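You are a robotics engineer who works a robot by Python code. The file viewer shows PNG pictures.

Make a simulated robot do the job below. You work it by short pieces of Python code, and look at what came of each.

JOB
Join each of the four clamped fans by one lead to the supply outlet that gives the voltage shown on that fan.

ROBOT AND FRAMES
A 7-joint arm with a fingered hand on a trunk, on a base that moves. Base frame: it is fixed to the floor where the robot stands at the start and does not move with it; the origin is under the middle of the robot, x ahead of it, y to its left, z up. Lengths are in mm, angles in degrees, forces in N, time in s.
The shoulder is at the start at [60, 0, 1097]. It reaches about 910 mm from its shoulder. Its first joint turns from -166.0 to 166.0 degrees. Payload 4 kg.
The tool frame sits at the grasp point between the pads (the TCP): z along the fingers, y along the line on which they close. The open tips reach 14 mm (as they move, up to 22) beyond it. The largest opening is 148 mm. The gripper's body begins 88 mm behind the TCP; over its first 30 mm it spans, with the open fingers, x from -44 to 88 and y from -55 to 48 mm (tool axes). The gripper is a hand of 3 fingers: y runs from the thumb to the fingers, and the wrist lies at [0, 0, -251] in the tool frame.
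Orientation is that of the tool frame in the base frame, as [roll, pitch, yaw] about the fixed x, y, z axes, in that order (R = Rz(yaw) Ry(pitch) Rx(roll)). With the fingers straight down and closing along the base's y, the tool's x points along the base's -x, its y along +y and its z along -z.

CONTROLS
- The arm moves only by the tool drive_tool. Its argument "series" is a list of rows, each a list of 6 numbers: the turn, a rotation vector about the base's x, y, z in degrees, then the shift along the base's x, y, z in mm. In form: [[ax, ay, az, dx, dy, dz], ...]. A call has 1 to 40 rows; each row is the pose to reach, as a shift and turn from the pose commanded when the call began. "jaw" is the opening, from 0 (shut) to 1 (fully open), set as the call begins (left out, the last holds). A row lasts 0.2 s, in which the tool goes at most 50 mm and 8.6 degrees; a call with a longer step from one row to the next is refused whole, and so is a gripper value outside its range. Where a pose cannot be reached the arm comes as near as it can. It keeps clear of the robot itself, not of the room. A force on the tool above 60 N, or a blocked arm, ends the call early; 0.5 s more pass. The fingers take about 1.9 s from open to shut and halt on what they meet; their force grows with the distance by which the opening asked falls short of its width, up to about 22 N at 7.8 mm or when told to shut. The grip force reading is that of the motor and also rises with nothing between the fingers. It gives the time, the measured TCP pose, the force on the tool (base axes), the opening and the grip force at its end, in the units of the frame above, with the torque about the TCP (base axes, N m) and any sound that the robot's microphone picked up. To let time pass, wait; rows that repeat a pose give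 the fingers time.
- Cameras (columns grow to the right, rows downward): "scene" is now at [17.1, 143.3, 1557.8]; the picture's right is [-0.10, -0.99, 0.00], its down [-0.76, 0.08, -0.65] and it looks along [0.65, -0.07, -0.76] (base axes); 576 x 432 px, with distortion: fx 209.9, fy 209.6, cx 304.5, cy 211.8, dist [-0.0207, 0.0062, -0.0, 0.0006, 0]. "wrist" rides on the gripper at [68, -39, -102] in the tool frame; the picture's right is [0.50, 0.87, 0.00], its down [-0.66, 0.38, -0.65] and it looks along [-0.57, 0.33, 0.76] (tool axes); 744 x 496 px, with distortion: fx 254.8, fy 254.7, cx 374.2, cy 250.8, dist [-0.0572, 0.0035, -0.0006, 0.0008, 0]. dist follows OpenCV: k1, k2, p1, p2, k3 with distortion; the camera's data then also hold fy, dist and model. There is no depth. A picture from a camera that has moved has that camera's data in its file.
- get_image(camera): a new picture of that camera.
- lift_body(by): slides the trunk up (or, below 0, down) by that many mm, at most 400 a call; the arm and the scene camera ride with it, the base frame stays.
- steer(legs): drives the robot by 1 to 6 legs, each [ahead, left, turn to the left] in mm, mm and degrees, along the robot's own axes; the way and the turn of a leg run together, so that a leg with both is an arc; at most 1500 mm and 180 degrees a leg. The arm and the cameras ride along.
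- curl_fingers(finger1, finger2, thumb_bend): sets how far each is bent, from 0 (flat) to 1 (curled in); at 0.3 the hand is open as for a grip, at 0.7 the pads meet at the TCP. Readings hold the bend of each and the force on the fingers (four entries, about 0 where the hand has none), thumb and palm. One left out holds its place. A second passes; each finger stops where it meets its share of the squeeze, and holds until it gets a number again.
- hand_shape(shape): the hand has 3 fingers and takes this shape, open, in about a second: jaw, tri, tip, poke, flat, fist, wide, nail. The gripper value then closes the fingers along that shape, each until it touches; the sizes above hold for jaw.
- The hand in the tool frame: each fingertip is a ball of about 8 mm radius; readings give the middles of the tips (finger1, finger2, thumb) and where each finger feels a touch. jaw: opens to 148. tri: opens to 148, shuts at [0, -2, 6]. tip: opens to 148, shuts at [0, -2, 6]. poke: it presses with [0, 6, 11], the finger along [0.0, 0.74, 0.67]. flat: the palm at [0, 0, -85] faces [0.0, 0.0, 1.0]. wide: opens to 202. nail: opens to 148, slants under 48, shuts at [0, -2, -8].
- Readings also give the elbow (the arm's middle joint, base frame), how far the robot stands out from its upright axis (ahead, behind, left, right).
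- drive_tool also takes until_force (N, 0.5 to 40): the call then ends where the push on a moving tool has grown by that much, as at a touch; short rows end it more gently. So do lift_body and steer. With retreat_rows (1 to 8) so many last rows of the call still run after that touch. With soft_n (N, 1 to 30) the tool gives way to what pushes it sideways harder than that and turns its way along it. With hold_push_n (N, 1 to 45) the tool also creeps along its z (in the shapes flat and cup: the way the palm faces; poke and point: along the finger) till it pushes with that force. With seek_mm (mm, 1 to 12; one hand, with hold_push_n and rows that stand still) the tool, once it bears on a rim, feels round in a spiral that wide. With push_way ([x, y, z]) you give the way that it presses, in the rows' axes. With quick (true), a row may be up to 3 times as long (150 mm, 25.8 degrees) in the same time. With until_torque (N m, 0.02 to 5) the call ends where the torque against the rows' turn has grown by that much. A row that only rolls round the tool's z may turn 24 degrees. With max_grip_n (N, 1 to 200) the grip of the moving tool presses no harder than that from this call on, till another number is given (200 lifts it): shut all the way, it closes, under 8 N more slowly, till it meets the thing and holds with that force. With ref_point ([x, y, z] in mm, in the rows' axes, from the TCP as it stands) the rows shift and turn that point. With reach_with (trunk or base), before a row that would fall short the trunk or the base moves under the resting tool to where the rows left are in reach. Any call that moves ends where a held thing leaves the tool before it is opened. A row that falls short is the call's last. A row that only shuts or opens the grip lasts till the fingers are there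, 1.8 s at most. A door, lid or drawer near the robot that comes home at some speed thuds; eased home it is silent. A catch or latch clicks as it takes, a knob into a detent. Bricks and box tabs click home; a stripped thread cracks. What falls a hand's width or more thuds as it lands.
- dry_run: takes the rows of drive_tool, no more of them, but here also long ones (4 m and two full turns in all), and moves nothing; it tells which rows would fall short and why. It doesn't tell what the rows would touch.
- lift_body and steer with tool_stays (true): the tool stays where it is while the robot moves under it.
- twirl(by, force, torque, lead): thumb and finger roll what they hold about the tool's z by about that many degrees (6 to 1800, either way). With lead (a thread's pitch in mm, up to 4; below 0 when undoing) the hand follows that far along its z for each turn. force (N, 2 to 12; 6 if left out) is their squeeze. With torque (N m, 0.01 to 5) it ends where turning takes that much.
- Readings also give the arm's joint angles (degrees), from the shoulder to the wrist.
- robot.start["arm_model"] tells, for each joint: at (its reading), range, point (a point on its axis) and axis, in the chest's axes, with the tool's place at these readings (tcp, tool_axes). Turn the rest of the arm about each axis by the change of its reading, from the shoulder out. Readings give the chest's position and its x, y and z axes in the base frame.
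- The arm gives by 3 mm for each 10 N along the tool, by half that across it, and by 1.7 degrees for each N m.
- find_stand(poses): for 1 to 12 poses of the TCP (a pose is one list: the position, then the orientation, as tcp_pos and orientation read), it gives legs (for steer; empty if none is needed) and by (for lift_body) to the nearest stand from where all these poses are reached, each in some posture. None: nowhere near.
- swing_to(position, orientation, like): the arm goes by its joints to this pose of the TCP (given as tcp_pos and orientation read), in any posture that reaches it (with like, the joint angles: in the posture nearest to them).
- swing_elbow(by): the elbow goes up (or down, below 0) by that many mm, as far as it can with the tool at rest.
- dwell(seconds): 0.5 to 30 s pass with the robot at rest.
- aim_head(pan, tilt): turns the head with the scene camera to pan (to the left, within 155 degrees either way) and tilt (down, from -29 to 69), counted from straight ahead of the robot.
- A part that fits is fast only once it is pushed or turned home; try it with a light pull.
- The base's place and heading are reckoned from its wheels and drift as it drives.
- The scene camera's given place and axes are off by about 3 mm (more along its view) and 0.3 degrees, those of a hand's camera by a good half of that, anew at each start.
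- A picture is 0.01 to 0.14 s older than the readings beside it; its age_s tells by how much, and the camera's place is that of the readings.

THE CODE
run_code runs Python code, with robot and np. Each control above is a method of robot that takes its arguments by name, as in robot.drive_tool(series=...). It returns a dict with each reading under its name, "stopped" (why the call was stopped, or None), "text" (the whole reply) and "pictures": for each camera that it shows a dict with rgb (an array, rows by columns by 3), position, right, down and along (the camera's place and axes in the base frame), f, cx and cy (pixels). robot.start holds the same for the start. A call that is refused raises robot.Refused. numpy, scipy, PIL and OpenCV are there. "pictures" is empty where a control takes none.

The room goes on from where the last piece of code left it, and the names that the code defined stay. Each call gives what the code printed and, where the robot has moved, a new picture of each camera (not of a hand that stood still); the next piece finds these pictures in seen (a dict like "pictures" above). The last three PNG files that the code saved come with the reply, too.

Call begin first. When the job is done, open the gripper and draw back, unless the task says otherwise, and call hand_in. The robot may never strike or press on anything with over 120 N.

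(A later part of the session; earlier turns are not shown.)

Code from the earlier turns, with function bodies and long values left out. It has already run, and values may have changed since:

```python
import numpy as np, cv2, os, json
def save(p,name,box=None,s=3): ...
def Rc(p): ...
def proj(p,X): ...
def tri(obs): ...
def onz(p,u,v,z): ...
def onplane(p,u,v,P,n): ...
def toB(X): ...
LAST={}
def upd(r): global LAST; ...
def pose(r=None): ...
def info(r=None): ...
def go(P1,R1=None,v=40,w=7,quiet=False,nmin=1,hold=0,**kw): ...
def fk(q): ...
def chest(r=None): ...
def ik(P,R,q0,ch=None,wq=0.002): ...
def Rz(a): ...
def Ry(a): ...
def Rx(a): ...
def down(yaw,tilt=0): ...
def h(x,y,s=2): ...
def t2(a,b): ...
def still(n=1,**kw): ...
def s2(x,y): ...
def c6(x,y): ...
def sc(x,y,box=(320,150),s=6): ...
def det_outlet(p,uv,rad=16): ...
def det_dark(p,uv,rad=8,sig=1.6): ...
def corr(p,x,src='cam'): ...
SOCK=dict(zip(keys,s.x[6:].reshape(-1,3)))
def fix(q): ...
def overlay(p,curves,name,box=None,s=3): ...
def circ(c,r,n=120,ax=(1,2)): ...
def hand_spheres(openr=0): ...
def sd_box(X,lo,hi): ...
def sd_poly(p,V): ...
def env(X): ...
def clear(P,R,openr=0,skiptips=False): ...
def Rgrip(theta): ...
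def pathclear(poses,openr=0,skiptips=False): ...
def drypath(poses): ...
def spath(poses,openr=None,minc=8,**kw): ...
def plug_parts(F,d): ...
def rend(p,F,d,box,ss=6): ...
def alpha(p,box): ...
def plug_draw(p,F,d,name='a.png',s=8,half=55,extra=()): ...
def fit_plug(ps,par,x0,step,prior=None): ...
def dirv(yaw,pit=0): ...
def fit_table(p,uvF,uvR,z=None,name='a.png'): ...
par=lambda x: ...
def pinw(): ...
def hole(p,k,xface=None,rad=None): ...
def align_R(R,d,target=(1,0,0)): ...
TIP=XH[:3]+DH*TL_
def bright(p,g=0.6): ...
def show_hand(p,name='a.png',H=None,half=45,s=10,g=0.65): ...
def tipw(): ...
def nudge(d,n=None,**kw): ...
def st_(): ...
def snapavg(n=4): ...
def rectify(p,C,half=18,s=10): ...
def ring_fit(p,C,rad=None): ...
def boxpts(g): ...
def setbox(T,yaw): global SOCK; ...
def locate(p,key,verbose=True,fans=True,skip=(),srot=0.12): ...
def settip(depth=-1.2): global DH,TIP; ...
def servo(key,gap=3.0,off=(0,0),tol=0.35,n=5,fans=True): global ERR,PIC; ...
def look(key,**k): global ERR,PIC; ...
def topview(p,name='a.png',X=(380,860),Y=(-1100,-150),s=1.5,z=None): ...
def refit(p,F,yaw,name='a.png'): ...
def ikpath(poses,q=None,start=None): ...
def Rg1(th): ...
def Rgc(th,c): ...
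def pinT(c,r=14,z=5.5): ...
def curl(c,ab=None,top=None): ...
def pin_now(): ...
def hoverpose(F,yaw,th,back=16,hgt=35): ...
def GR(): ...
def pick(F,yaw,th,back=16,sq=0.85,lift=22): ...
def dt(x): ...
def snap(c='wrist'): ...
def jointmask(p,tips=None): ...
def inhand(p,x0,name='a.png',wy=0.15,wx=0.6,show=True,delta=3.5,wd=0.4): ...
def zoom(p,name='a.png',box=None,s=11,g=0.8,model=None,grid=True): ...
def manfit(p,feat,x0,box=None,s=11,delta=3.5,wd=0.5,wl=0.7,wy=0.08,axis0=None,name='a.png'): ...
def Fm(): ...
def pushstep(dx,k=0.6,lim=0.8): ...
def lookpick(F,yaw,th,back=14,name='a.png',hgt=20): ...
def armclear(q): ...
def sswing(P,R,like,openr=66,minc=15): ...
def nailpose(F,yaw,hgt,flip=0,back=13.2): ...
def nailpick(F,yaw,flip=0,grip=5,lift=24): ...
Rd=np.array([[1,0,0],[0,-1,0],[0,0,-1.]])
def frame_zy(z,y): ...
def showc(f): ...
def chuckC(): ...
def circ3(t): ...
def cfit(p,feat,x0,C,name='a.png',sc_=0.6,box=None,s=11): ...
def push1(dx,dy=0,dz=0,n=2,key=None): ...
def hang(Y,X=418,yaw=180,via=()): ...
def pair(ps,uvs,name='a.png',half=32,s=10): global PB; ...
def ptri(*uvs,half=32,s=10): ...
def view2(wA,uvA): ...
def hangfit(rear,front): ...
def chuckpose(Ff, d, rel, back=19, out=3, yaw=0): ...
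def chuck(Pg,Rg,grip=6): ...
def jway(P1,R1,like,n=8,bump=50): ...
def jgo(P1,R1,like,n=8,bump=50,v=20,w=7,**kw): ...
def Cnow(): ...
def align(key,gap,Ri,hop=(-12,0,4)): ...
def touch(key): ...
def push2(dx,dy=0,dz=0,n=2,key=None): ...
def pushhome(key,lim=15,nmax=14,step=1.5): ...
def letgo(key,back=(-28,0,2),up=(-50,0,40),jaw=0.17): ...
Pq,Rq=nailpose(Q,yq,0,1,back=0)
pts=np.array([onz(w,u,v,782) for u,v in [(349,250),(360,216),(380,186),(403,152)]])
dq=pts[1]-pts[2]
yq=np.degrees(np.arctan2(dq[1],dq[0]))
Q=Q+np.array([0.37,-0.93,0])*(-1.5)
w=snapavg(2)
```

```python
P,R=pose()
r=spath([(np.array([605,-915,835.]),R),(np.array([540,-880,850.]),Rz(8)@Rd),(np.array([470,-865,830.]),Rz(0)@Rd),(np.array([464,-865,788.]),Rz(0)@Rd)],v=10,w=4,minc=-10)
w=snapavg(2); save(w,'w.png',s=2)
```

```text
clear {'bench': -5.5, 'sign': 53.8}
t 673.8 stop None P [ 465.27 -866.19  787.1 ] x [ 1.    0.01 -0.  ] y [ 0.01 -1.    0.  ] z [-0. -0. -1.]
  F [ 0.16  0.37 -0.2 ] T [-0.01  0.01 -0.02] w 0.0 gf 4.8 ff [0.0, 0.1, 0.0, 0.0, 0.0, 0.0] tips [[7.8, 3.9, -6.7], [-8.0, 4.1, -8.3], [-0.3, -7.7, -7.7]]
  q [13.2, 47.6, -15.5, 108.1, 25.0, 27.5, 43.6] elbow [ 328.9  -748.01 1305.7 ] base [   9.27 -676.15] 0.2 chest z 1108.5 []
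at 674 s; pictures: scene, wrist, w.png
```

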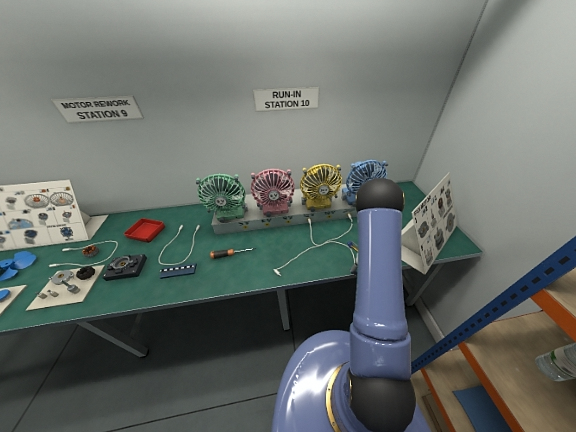

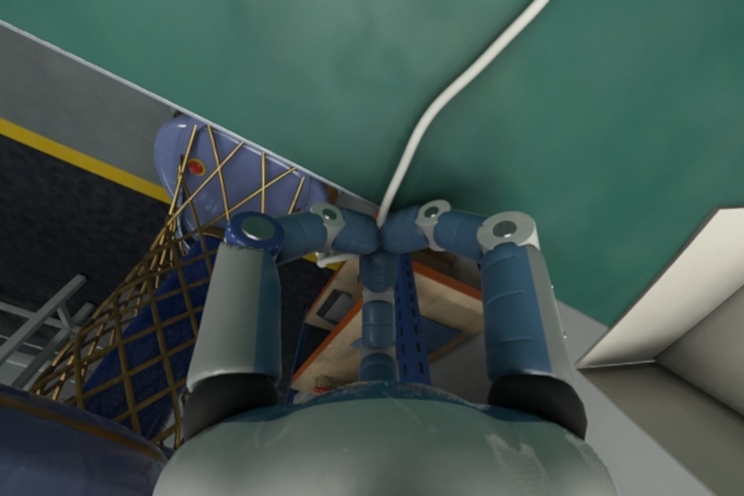

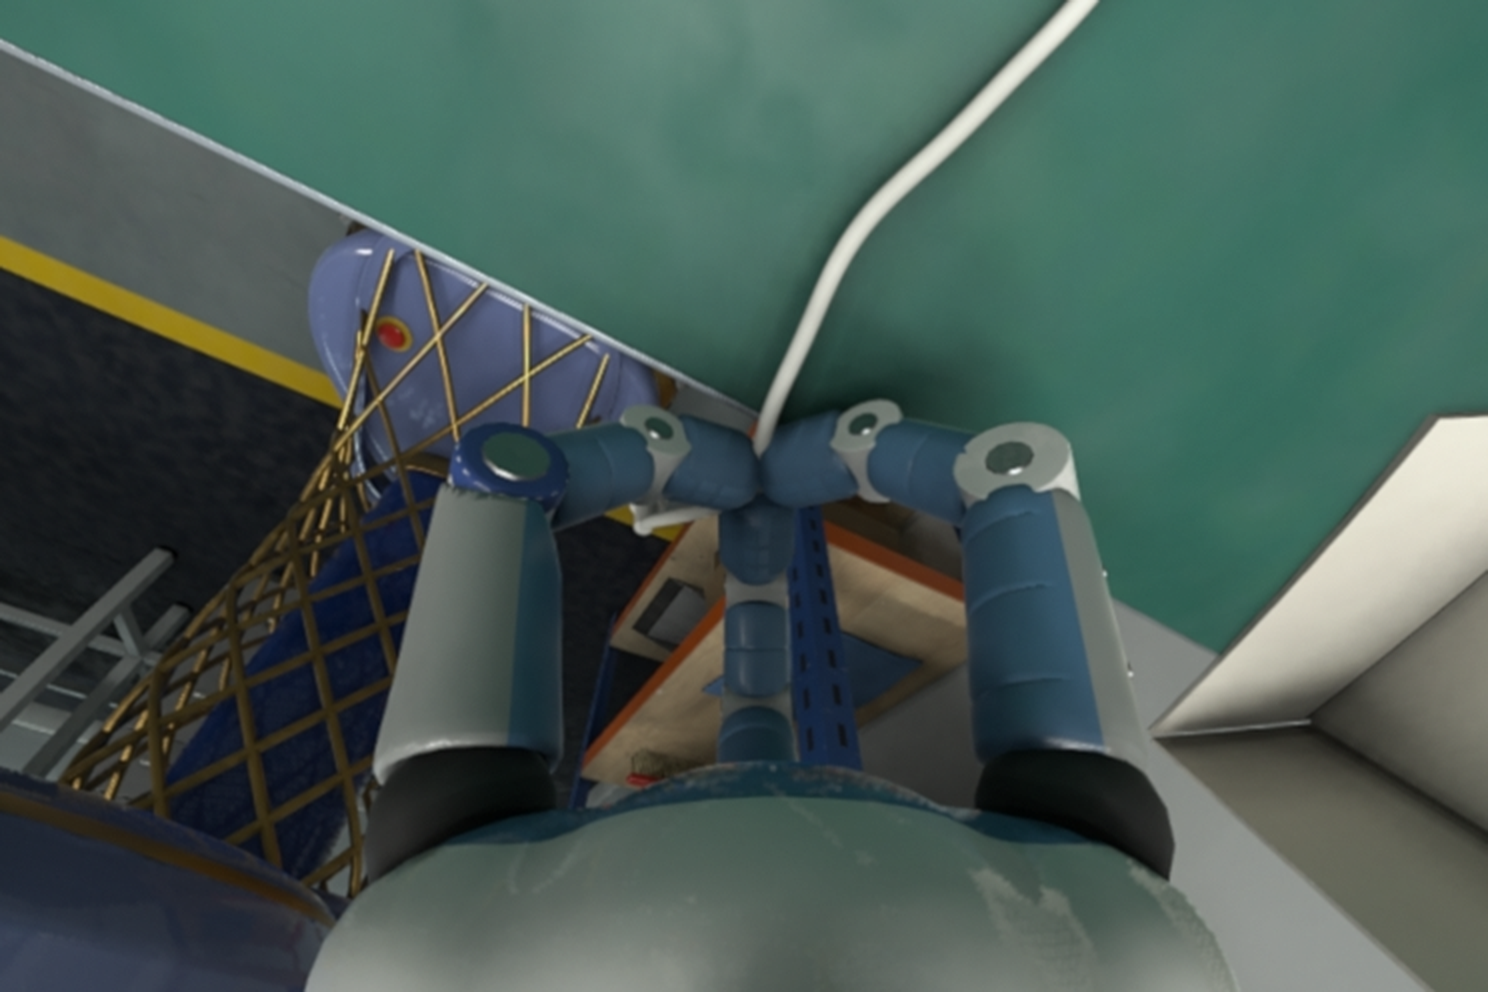

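```python
still(5,jaw=0.3)
r=go([455,-865,840],Rz(0)@Rd,v=15,quiet=True)
if r['stopped']: r=go([455,-865,840],Rz(0)@Rd,v=15,quiet=True)
upd(robot.hand_shape(shape='tip'))
r=spath([(np.array([425,-865,850.]),Rz(80)@Rd),(np.array([418,-860,845.]),Rz(165)@Rd)],v=15,w=8,openr=66)
upd(robot.dwell(seconds=0.5))
wA=snapavg(3); save(wA,'w.png',s=2)
```

```text
clear {'bench': 47.6}
t 683.6 stop None P [ 417.8  -859.97  846.9 ] x [-0.97  0.26  0.01] y [ 0.26  0.97 -0.  ] z [-0.01 -0.   -1.  ]
  F [-0.75 -0.22 -0.4 ] T [ 0.   -0.02 -0.03] w 147.8 gf 0.1 ff [0.0, 0.0, 0.1, 0.0, 0.0, 0.0] tips [[70.9, 41.4, 5.2], [-70.7, 41.5, 6.1], [-0.6, -81.6, 6.0]]
  q [45.1, 35.7, 20.8, 119.2, -25.1, 29.6, -80.5] elbow [ 234.41 -824.25 1363.1 ] base [   9.27 -676.15] 0.2 chest z 1108.5 []
at 685 s; pictures: scene, wrist, w.png
```

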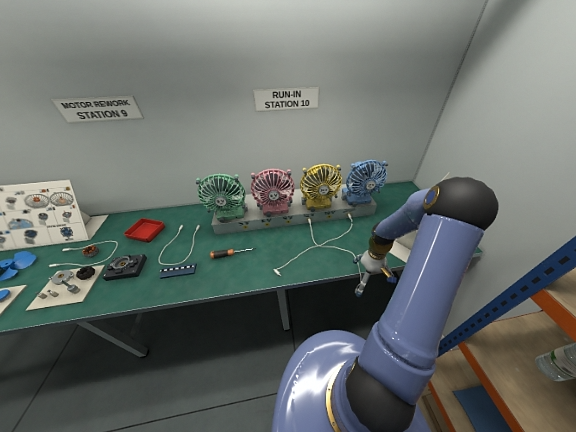

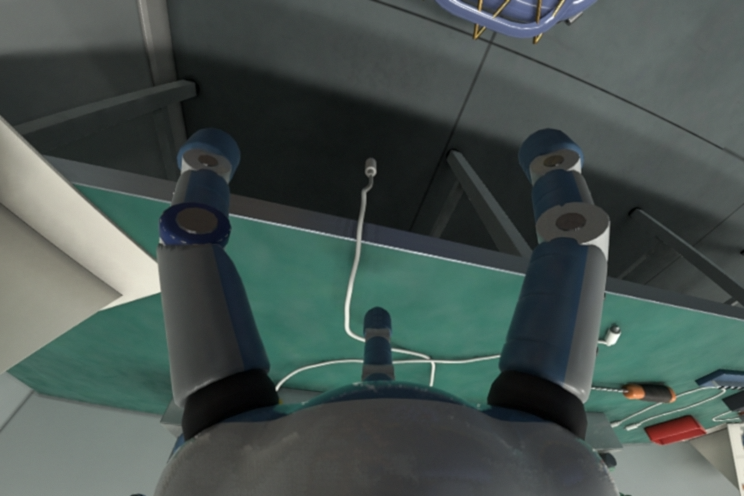

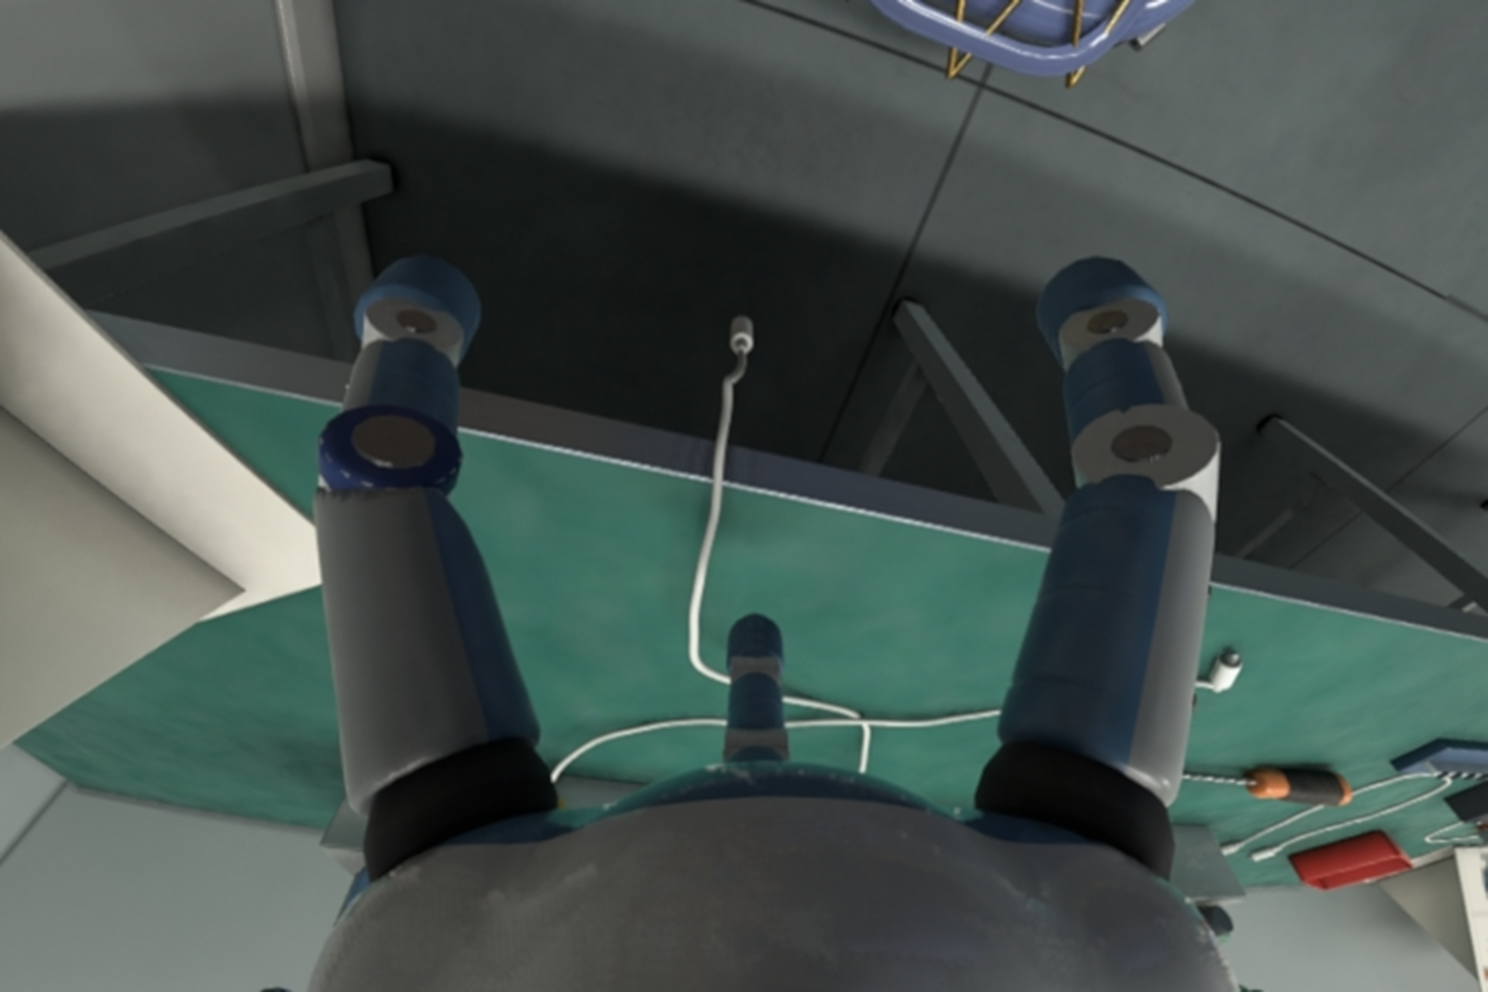

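```python
def view2(wA,uvA,z=725):
    X=onplane(wA,uvA[0],uvA[1],np.array([0,0,float(z)]),np.array([0,0,1.]))
    still(3,jaw=0.5,max_grip_n=200)
    spath([(np.array([425,X[1]+5,z+80.]),Rz(90)@Rd)],v=15,w=8,openr=40,quiet=True)
    upd(robot.dwell(seconds=0.5))
    wB=snapavg(3); pair([wA,wB],[uvA,proj(wB,X)]); return wB
wB=view2(wA,(370,167),z=700)
```

```text
NOT MOVED {'bench': 3.8} every row is in reach
Traceback (most recent call last):
  File "code149", line 7, in <module>
    wB=view2(wA,(370,167),z=700)
  File "code149", line 4, in view2
    spath([(np.array([425,X[1]+5,z+80.]),Rz(90)@Rd)],v=15,w=8,openr=40,quiet=True)
    ~~~~~^^^^^^^^^^^^^^^^^^^^^^^^^^^^^^^^^^^^^^^^^^^^^^^^^^^^^^^^^^^^^^^^^^^^^^^^^
  File "code40", line 19, in spath
    print('NOT MOVED',m,d);raise RuntimeError('path')
                           ^^^^^^^^^^^^^^^^^^^^^^^^^^
RuntimeError: path
at 690 s; pictures: scene, wrist
```

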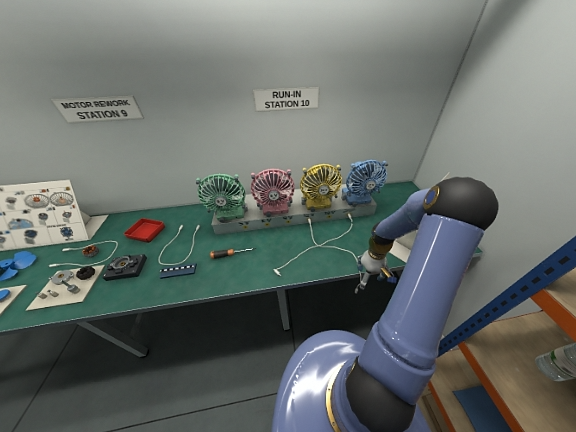

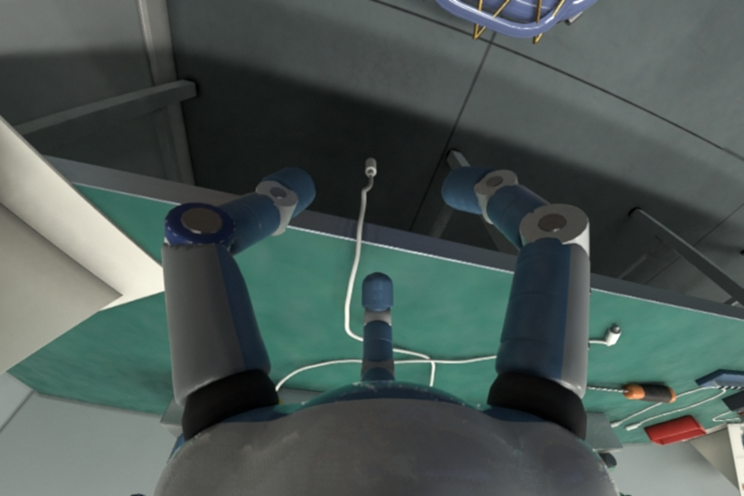

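```python
def view2(wA,uvA,z=725):
    X=onplane(wA,uvA[0],uvA[1],np.array([0,0,float(z)]),np.array([0,0,1.]))
    still(3,jaw=0.5,max_grip_n=200)
    spath([(np.array([415,X[1]+5,815.]),Rz(90)@Rd)],v=15,w=8,openr=40,quiet=True)
    upd(robot.dwell(seconds=0.5))
    wB=snapavg(3); pair([wA,wB],[uvA,proj(wB,X)]); return wB
wB=view2(wA,(370,167),z=700)
```

```text
clear {'bench': 31.5}
at 698 s; pictures: scene, wrist, a.png
```

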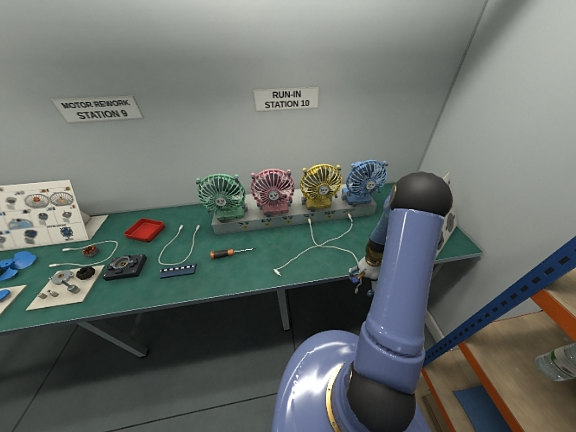

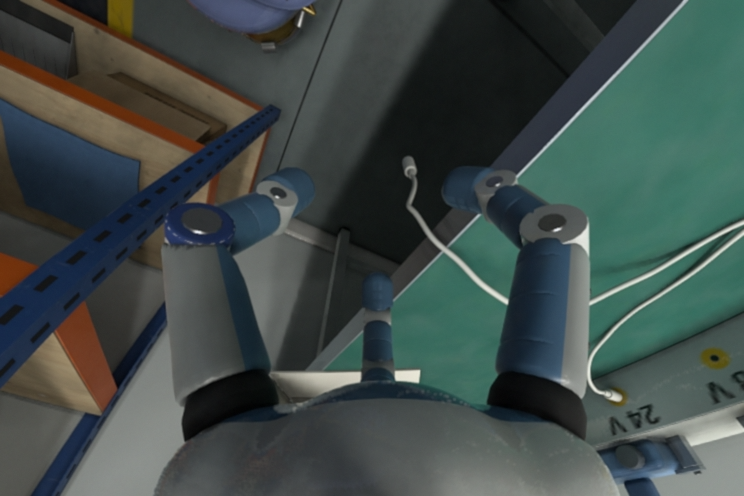

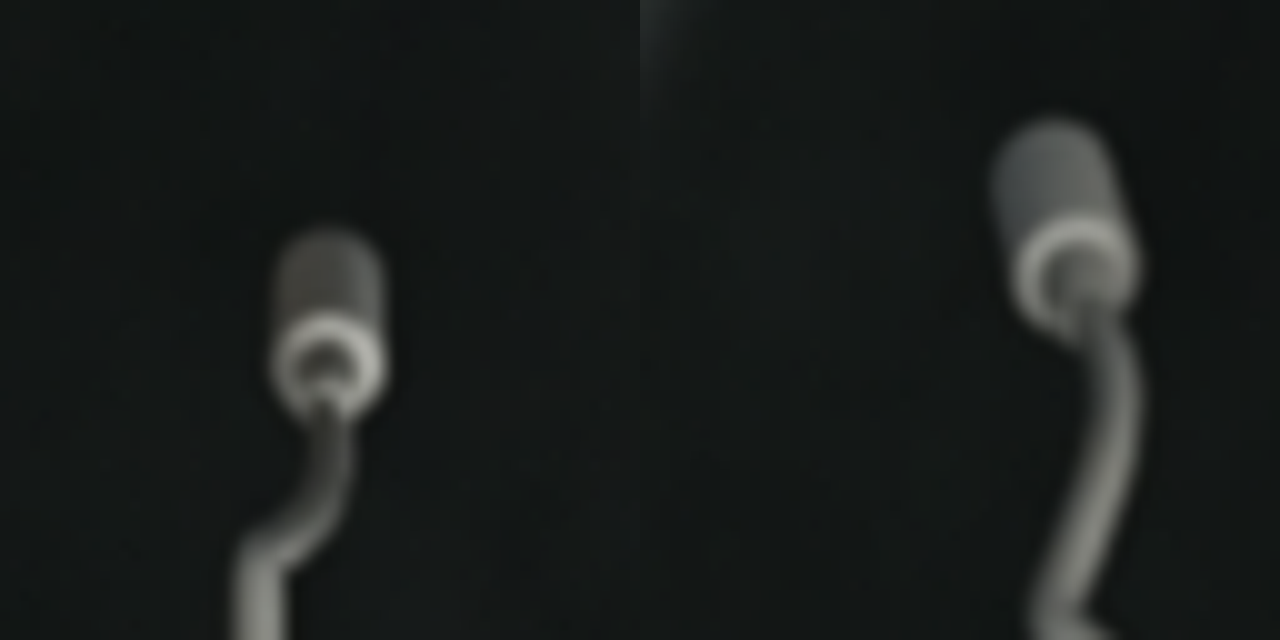

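```python
Ff,d=hangfit([(328,368),(1077,276)],[(329,277),(1050,174)])
print('cord bend',tri([(wA,363.5,191),(wB,408.5,205)]),'edge',onz(wB,445,250,780),onz(wB,520,172,780))
def Rsock(pitch,yaw,roll=0):
    # thumb up, hand pitched down by pitch, coming from the left by yaw
    return Rz(-yaw)@Ry(pitch)@Rx(roll)@Rgrip(90)
for pit in (0,6,12,18):
    for yw in (0,8,15):
        R_=Rsock(pit,yw); dl=R_.T@np.array([1.,0,0]); P_=SOCK['B']-R_@(np.array([0,0,5.])+17*dl)
        q,e,pp=ik(P_,R_,np.array([35,65,10,70,140,46,10.]))
        print(pit,yw,clear(P_,R_,openr=-3),armclear(q)[0],q.round(),round(e,1))
```

```text
rear [ 454.44 -856.2   680.67] [0.01 0.01] [0.07 0.07] L 27.33668174214429 d [ 0.01 -0.   -1.  ] ang 0.4331612428061512
cord bend (array([ 449.95, -863.13,  739.77]), array([0.15, 0.15])) edge [ 477.17 -863.08  780.  ] [ 476.35 -794.32  780.  ]
0 0 {'bench': 40.9, 'box': -0.2, 'guard': 21.8, 'foot': 8.5, 'sign': -31.8} {'sign_arm': -6.0} [ 38.  91.   7.  43. 129.  51.  29.] 0.0
0 8 {'bench': 40.9, 'box': -0.5, 'guard': 21.2, 'foot': 6.9, 'sign': 2.5} {'sign_arm': 18.7} [ 37.  87.  11.  52. 142.  50.  14.] 0.0
0 15 {'bench': 40.9, 'box': -1.7, 'guard': 20.4, 'foot': 5.6, 'sign': 32.8} {'sign_arm': 42.4} [ 35.  86.  13.  57. 155.  50.   3.] 0.0
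6 0 {'box': 0.1, 'guard': 17.7, 'foot': 7.1, 'sign': -30.4} {'sign_arm': -7.0} [ 37.  86.   6.  48. 127.  47.  31.] 0.0
6 8 {'box': -0.4, 'guard': 17.0, 'foot': 7.2, 'sign': 4.8} {'sign_arm': 19.2} [ 37.  83.  11.  56. 141.  44.  15.] 0.0
6 15 {'box': -0.6, 'guard': 16.1, 'foot': 6.3, 'sign': 35.3} {'sign_arm': 44.0} [ 35.  81.  11.  60. 156.  44.   4.] 0.0
12 0 {'box': 0.4, 'guard': 13.5, 'foot': 5.8, 'sign': -27.2} {'sign_arm': -8.2} [ 37.  82.   5.  51. 122.  41.  36.] 0.0
12 8 {'box': -0.2, 'guard': 12.8, 'foot': 5.8, 'sign': 7.3} {'sign_arm': 19.3} [ 37.  79.  10.  58. 139.  37.  18.] 0.0
12 15 {'box': -0.4, 'guard': 12.0, 'foot': 5.9, 'sign': 37.6} {'sign_arm': 45.1} [ 34.  78.   9.  62. 156.  37.   7.] 0.0
18 0 {'box': 0.8, 'guard': 8.2, 'foot': 4.5, 'sign': -20.8} {'sign_arm': -8.5} [ 35.  80.   2.  51. 116.  36.  44.] 0.0
18 8 {'box': 0.1, 'guard': 7.2, 'foot': 4.6, 'sign': 11.0} {'sign_arm': 19.2} [ 36.  77.  10.  59. 134.  30.  23.] 0.0
18 15 {'box': -0.2, 'guard': 6.0, 'foot': 4.7, 'sign': 40.4} {'sign_arm': 45.8} [ 33.  75.   8.  63. 154.  30.  11.] 0.0
at 698 s; pictures: none, as the robot has not moved
```

```python
def chuckpose2(Ff,d,relx,rely,back=19.5,yb=(1,0,0)):
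    # plug direction in tool frame = (relx, -rely) in degrees
    dl=np.array([np.sin(np.radians(relx)),-np.sin(np.radians(rely)),0]); dl[2]=np.sqrt(1-dl@dl)
    R0=frame_zy(d,yb)
    R=R0@align_R(np.eye(3),dl,target=(0,0,1))
    G=Ff-back*d
    return G-R@np.array([0,-0.3,5.5]),R
Pg,Rg=chuckpose2(Ff,d,-13,18); print(Pg,Rg,Rg.T@d)
def edgeclear(P,R,openr=8,edge=476):
    H=hand_spheres(openr); H=np.array(H); X=P+H[:,:3]@R.T
    dx=np.maximum(edge-X[:,0],0); dz=np.maximum(np.maximum(X[:,2]-780,748-X[:,2]),0)
    c=np.hypot(dx,dz)-H[:,3]; i=np.argmin(c); return round(float(c[i]),1),H[i].round()
print(edgeclear(Pg,Rg)); 
for X in ([450,-863,740],[465,-863,770],[477,-863,783]): print(Rg.T@(np.array(X)-Pg))
W=[(Pg+np.array([-30,0,110]),Rg),(Pg+np.array([-30,0,0]),Rg),(Pg,Rg)]
ikpath(W); print(drypath(W))
```

```text
[ 453.04 -857.46  679.04] [[-0.04  0.95  0.31]
 [ 0.97 -0.03  0.22]
 [ 0.22  0.31 -0.92]] [-0.22 -0.31  0.92]
(8.8, array([ 43.,  25., -43.,  10.]))
[  8.13  16.5  -58.46]
[ 14.17  40.17 -81.44]
[ 16.58  55.65 -89.67]
[ 423.04 -857.46  789.04] [ 68.  49.  31. 124.  -6.   8. -41.] 0.0 elbow [ 187. -924. 1305.]
[ 423.04 -857.46  679.04] [ 64.  67.  25. 115.  -9.  -1. -45.] 0.0 elbow [ 224. -958. 1210.]
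[ 453.04 -857.46  679.04] [ 60.  68.  25. 111.  -8.   2. -43.] 0.0 elbow [ 243. -948. 1206.]
every row is in reach
at 701 s; pictures: scene, wrist
```

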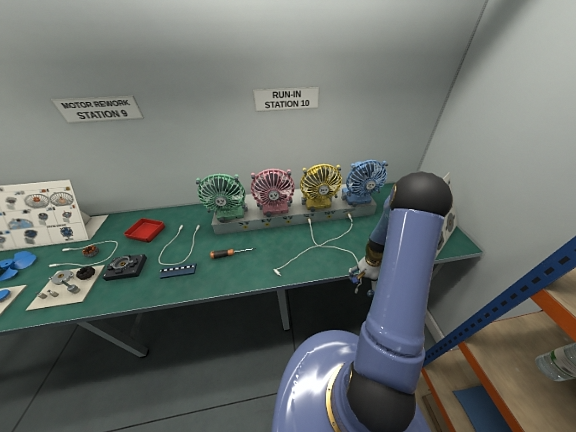

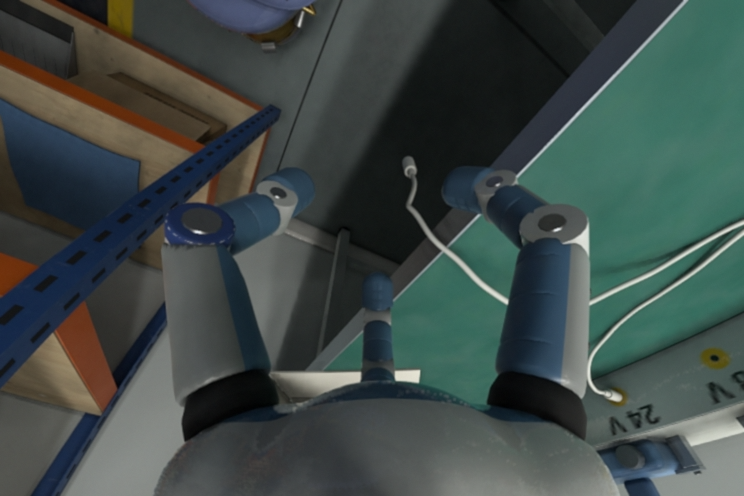

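```python
still(4,jaw=0.25)
def step(P_,R_,**kw):
    r=go(P_,R_,quiet=True,**kw); q=np.array(LAST['joint angles']); el=toB(np.array(LAST['elbow']))
    print(pose()[0].round(1),q.round(),'elbow',el.round(),armclear(q)[0],r['stopped'] or '')
    if el[1]<-1000 and el[0]<300: raise RuntimeError('elbow')
    if r['stopped']: raise RuntimeError('stopped')
    return r
step(Pg+np.array([-35,0,125]),Rg,v=10,w=3)
step(Pg+np.array([-30,0,60]),Rg,v=10,until_force=5)
step(Pg+np.array([-28,0,0]),Rg,v=8,until_force=5)
wC=snapavg(2); plug_draw(wC,Ff,d,'a.png',s=7,half=70)
```

```text
[ 419.1 -858.   801.5] [ 68.  46.  31. 125.   2.  10. -49.] elbow [ 182. -915. 1318.] {} 
[ 423.5 -857.7  739.1] [ 65.  57.  27. 121.  -0.   4. -50.] elbow [ 207. -941. 1265.] {} 
[ 425.4 -856.1  678.2] [ 64.  67.  25. 115.  -2.  -0. -51.] elbow [ 225. -957. 1209.] {}
at 714 s; pictures: scene, wrist, a.png
```

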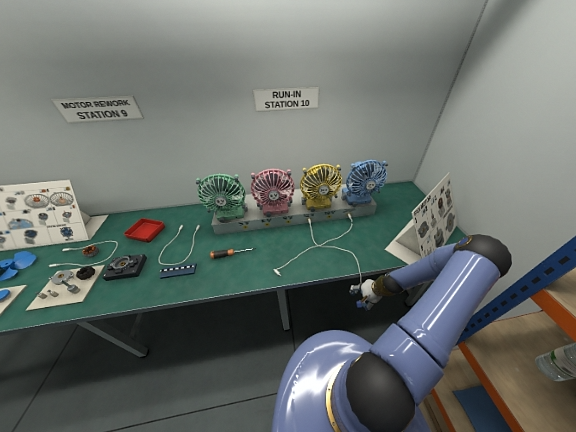

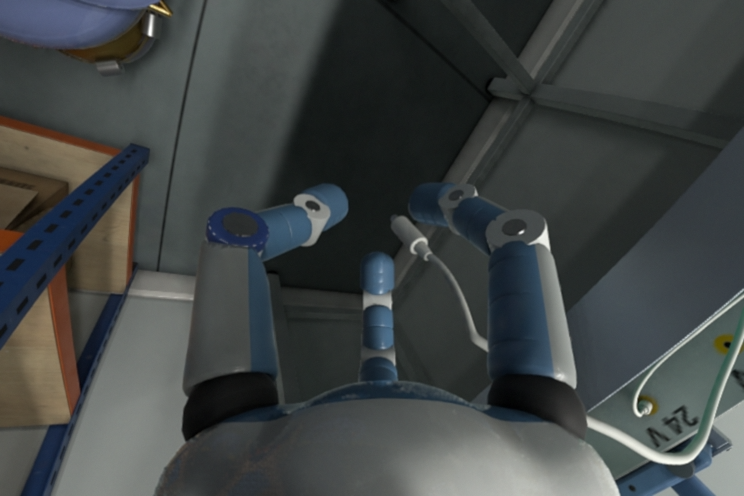

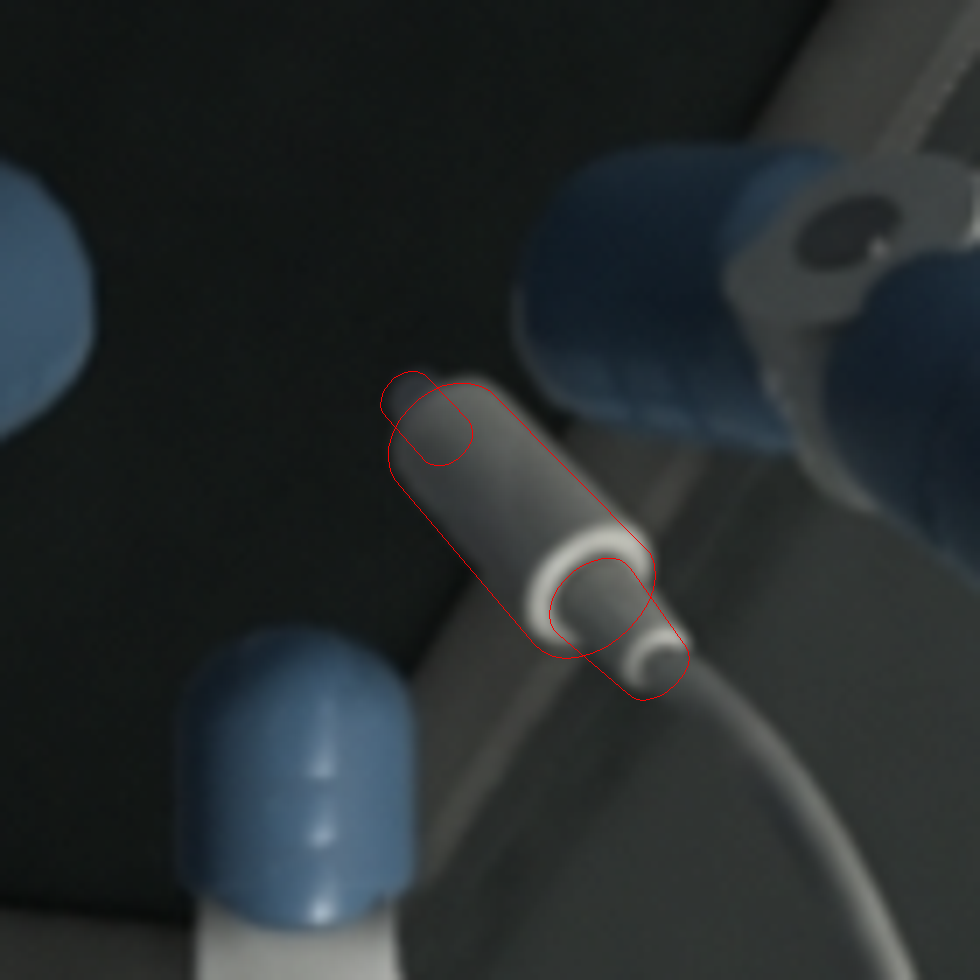

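```python
step(Pg+np.array([0,0.3,0]),Rg,v=3,until_force=4)
wD=snapavg(2); zoom(wD,'b.png'); P,R=pose(); print(R.T@(Ff-19.5*d-P),LAST['finger forces'])
still(8,jaw=0,max_grip_n=6); info(); print(Cnow())
w1=snapavg(2); zoom(w1,'a.png')
```

```text
[ 452.3 -858.8  680.1] [ 60.  67.  24. 111.  -1.   2. -49.] elbow [ 243. -947. 1207.] {} 
[1.06 0.   7.01] [0.0, 0.1, 0.1, 0.1, 0.1, 0.1]
t 722.9 stop None P [ 452.32 -858.82  680.1 ] x [-0.04  0.97  0.22] y [ 0.95 -0.04  0.32] z [ 0.32  0.22 -0.92]
  F [-0.55 -0.53 -0.7 ] T [-0.01  0.04 -0.01] w 8.7 gf 5.9 ff [4.7, 5.4, 0.0, 0.0, 4.8, 0.1] tips [[8.7, 4.7, 6.0], [-12.0, 7.1, 5.9], [0.1, -11.3, 5.6]]
  q [60.0, 67.2, 24.6, 110.8, -0.9, 2.1, -49.4] elbow [ 242.67 -946.61 1206.6 ] base [   9.27 -676.15] 0.2 chest z 1108.5 [('touch', [[2.9, 3.5, 5.3], [-6.4, 4.0, 6.7], [-0.7, -5.3, 6.9]])]
[-2.3   0.3   5.83]
at 723 s; pictures: scene, wrist, b.png, a.png
```

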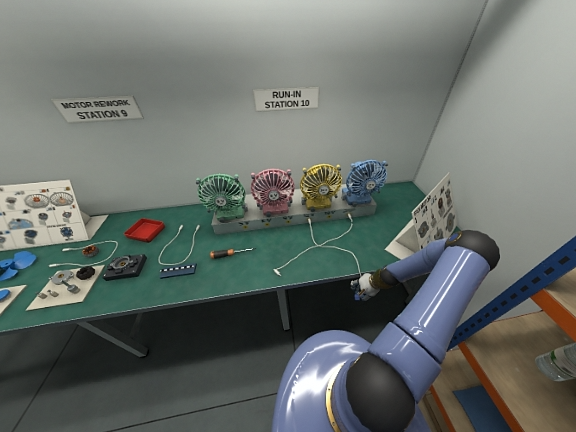

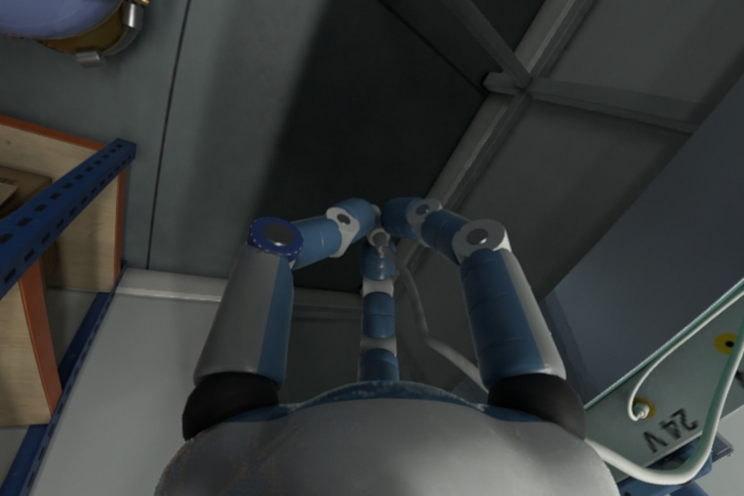

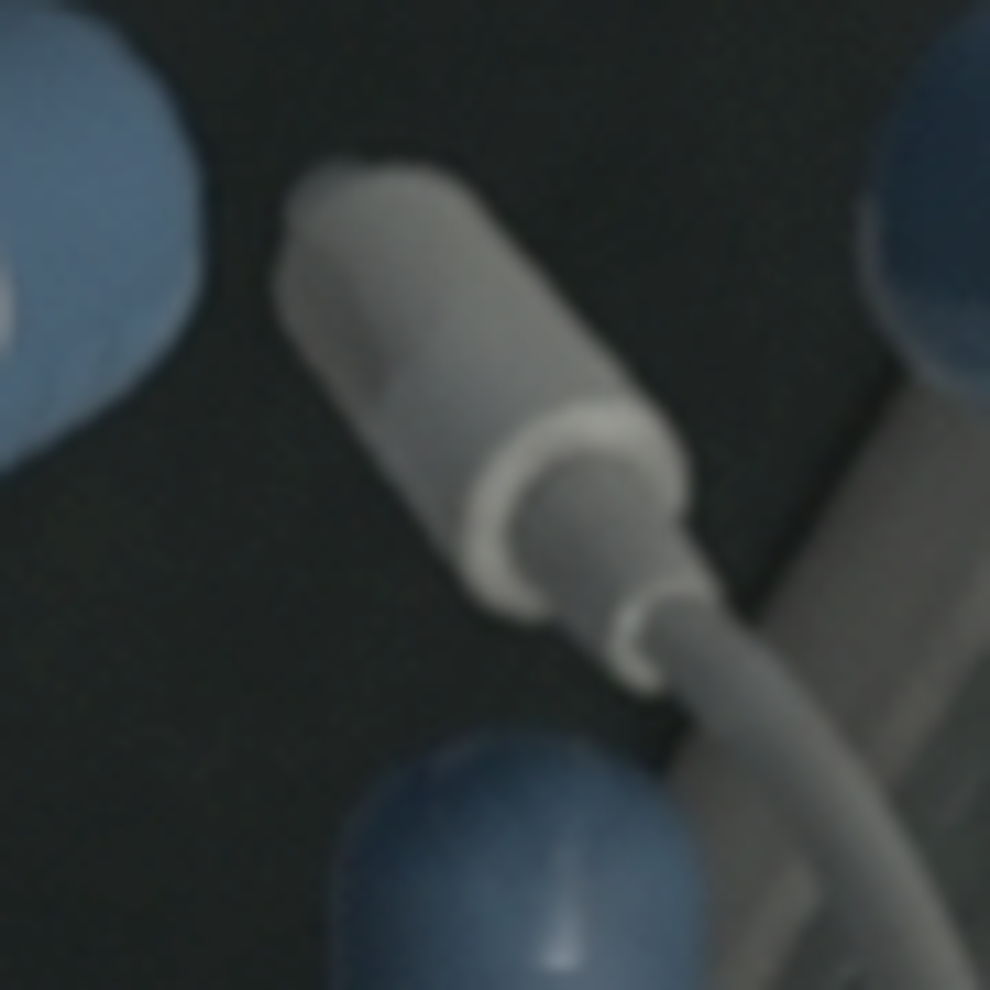

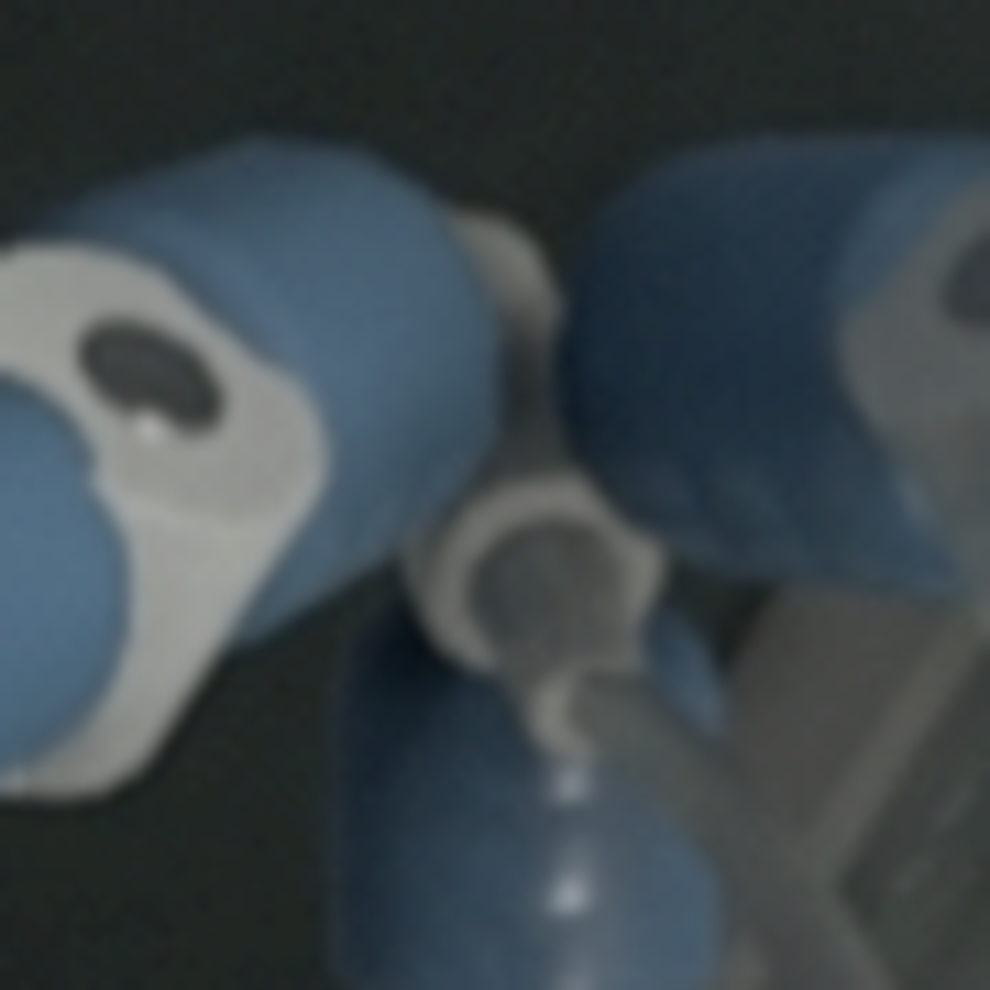

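```python
x=cfit(w1,{'front':[(460,212),(500,220),(535,255)],'side':[(555,295)],'rear':[(408,560),(430,635),(480,672),(665,570),(650,625),(540,472),(470,495),(600,490)],'relc':[(588,720)]},[-5,-1,23,4,-10],Cnow(),name='a.png')
XH=x; settip(0)
step(Pg+np.array([-22,0,8]),Rg,v=8)
step(Pg+np.array([-22,0,130]),Rg,v=12)
step(np.array([450,-840,870.]),Rz(90)@Rd,v=12,w=4)
w=snapavg(2); zoom(w,'b.png')
```

```text
fit [-4.18 -2.38 23.99  7.6  -7.55] sd [0.39 0.35 0.71 0.65 0.44] rms 1.17 axis res [ 0.55 -0.26] world d [ 0.19  0.1  -0.98]
[ 432.  -856.9  688.5] [ 62.  65.  25. 115.  -2.  -0. -50.] elbow [ 231. -950. 1218.] {} 
[ 429.2 -856.7  807.8] [ 67.  46.  31. 124.   1.  11. -46.] elbow [ 186. -912. 1321.] {} 
[ 450.5 -838.9  869.5] [ 28.  33.   5. 115.  -4.  33. -20.] elbow [ 252. -772. 1372.] {}
at 728 s; pictures: scene, wrist, a.png, b.png
```

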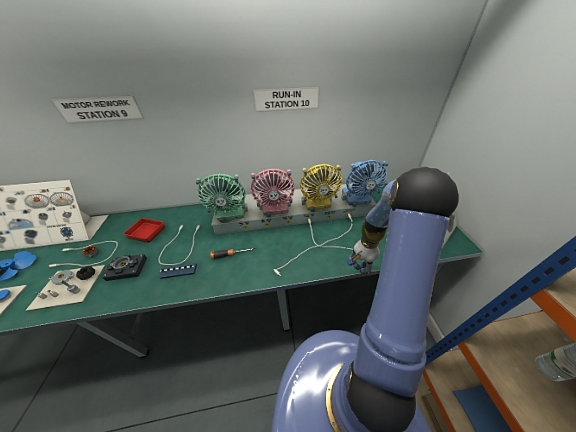

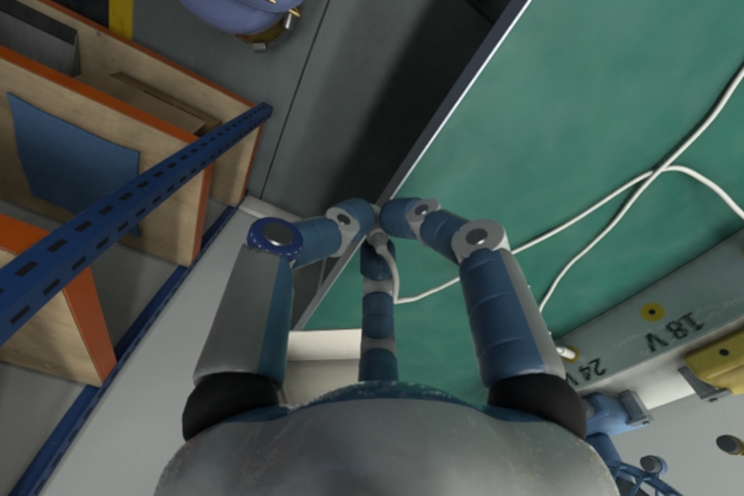

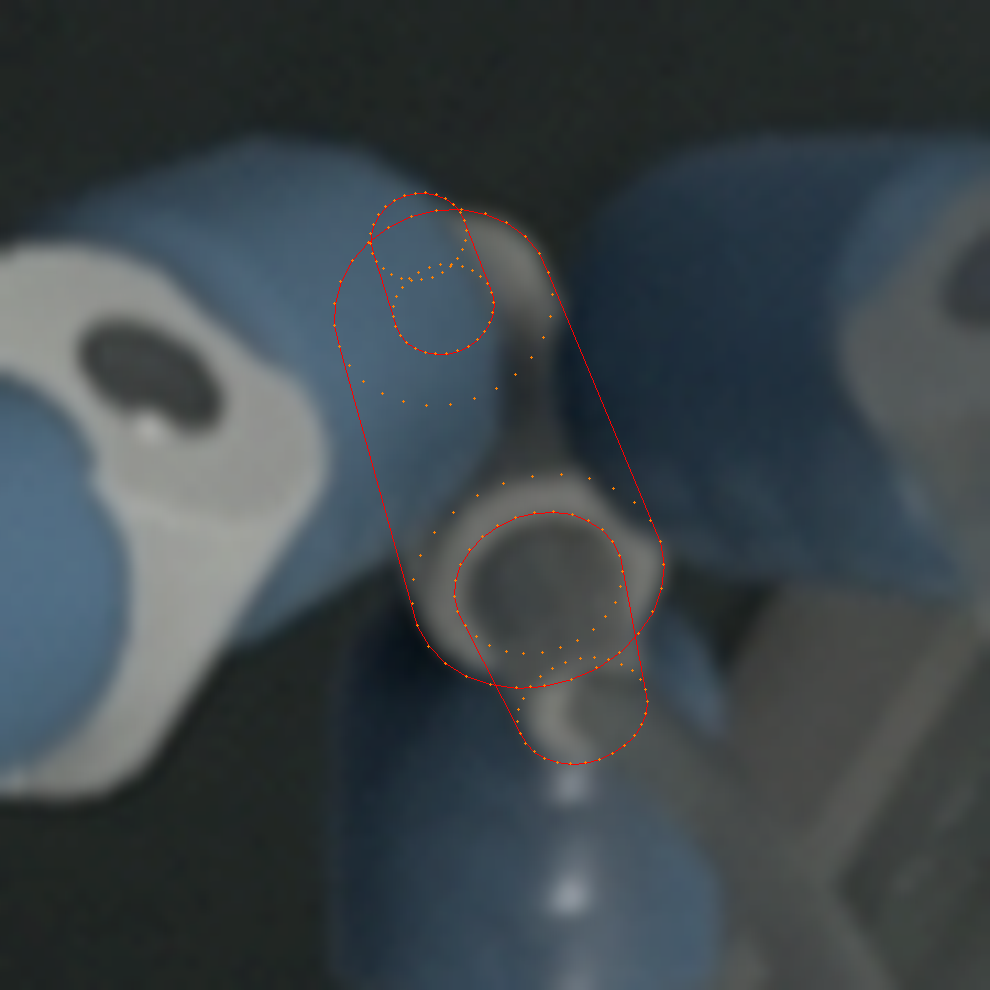

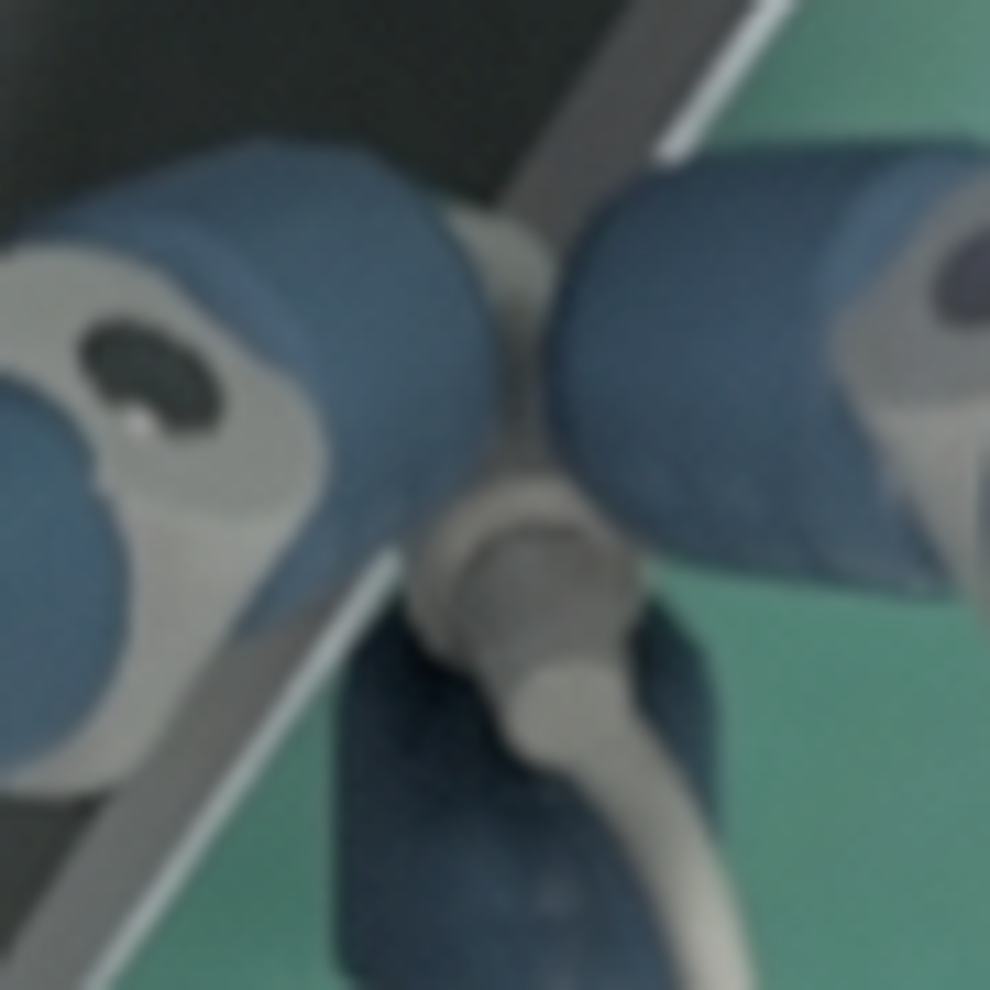

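```python
Ri=Rsock(7,10)
Pi=SOCK['B']-np.array([30,0,0])-Ri@TIP; print(Pi,clear(Pi,Ri))
jgo([690,-900,905],Rsock(12,10),[30,56,0,100,147,50,10],bump=30)
r=spath([(Pi+np.array([-25,5,0]),Ri),(Pi,Ri)],v=12,minc=3); print(armclear(np.array(LAST['joint angles']))[0])
w=snapavg(3); zoom(w,'a.png'); save(w,'w.png',s=2)
H=locate(w,'B'); print(H)
```

```text
[  766.39 -1015.15   871.38] {'box': 34.4, 'guard': 43.2, 'foot': 47.7, 'sign': 15.9}
clear {}
q [46.3, 44.0, 26.7, 111.7, 62.3, 36.5, 3.5] 
clear {}
q [53.8, 65.1, 33.9, 107.5, 158.9, 54.5, -24.8] 
clear {'sign': 15.2, 'box': 34.4, 'guard': 43.2, 'foot': 47.7}
t 738.7 stop None P [  767.19 -1016.28   872.6 ] x [-0.17 -0.99  0.  ] y [-0.12  0.02 -0.99] z [ 0.98 -0.17 -0.12]
  F [-1.04  0.12  0.7 ] T [0.04 0.02 0.01] w 8.8 gf 6.0 ff [4.6, 5.8, 0.0, 0.0, 4.6, 0.0] tips [[9.3, 4.4, 5.1], [-12.0, 7.9, 5.5], [-0.1, -11.2, 5.0]]
  q [52.7, 82.1, 33.3, 70.1, 137.1, 40.4, -6.9] elbow [ 288.77 -931.04 1124.3 ] base [   9.27 -676.15] 0.2 chest z 1109.0 [('touch', [[2.9, 2.0, 4.9], [-7.0, 3.2, 4.9], [-2.3, -5.2, 5.8]])]
{'sign_arm': 37.3}
 seen ['18', 'B'] H [  829.77 -1013.56   870.44] sd [0.58 0.32 0.28] res [-0.05  0.05  0.09 -0.13]
[  829.77 -1013.56   870.44]
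at 739 s; pictures: scene, wrist, a.png, w.png
```

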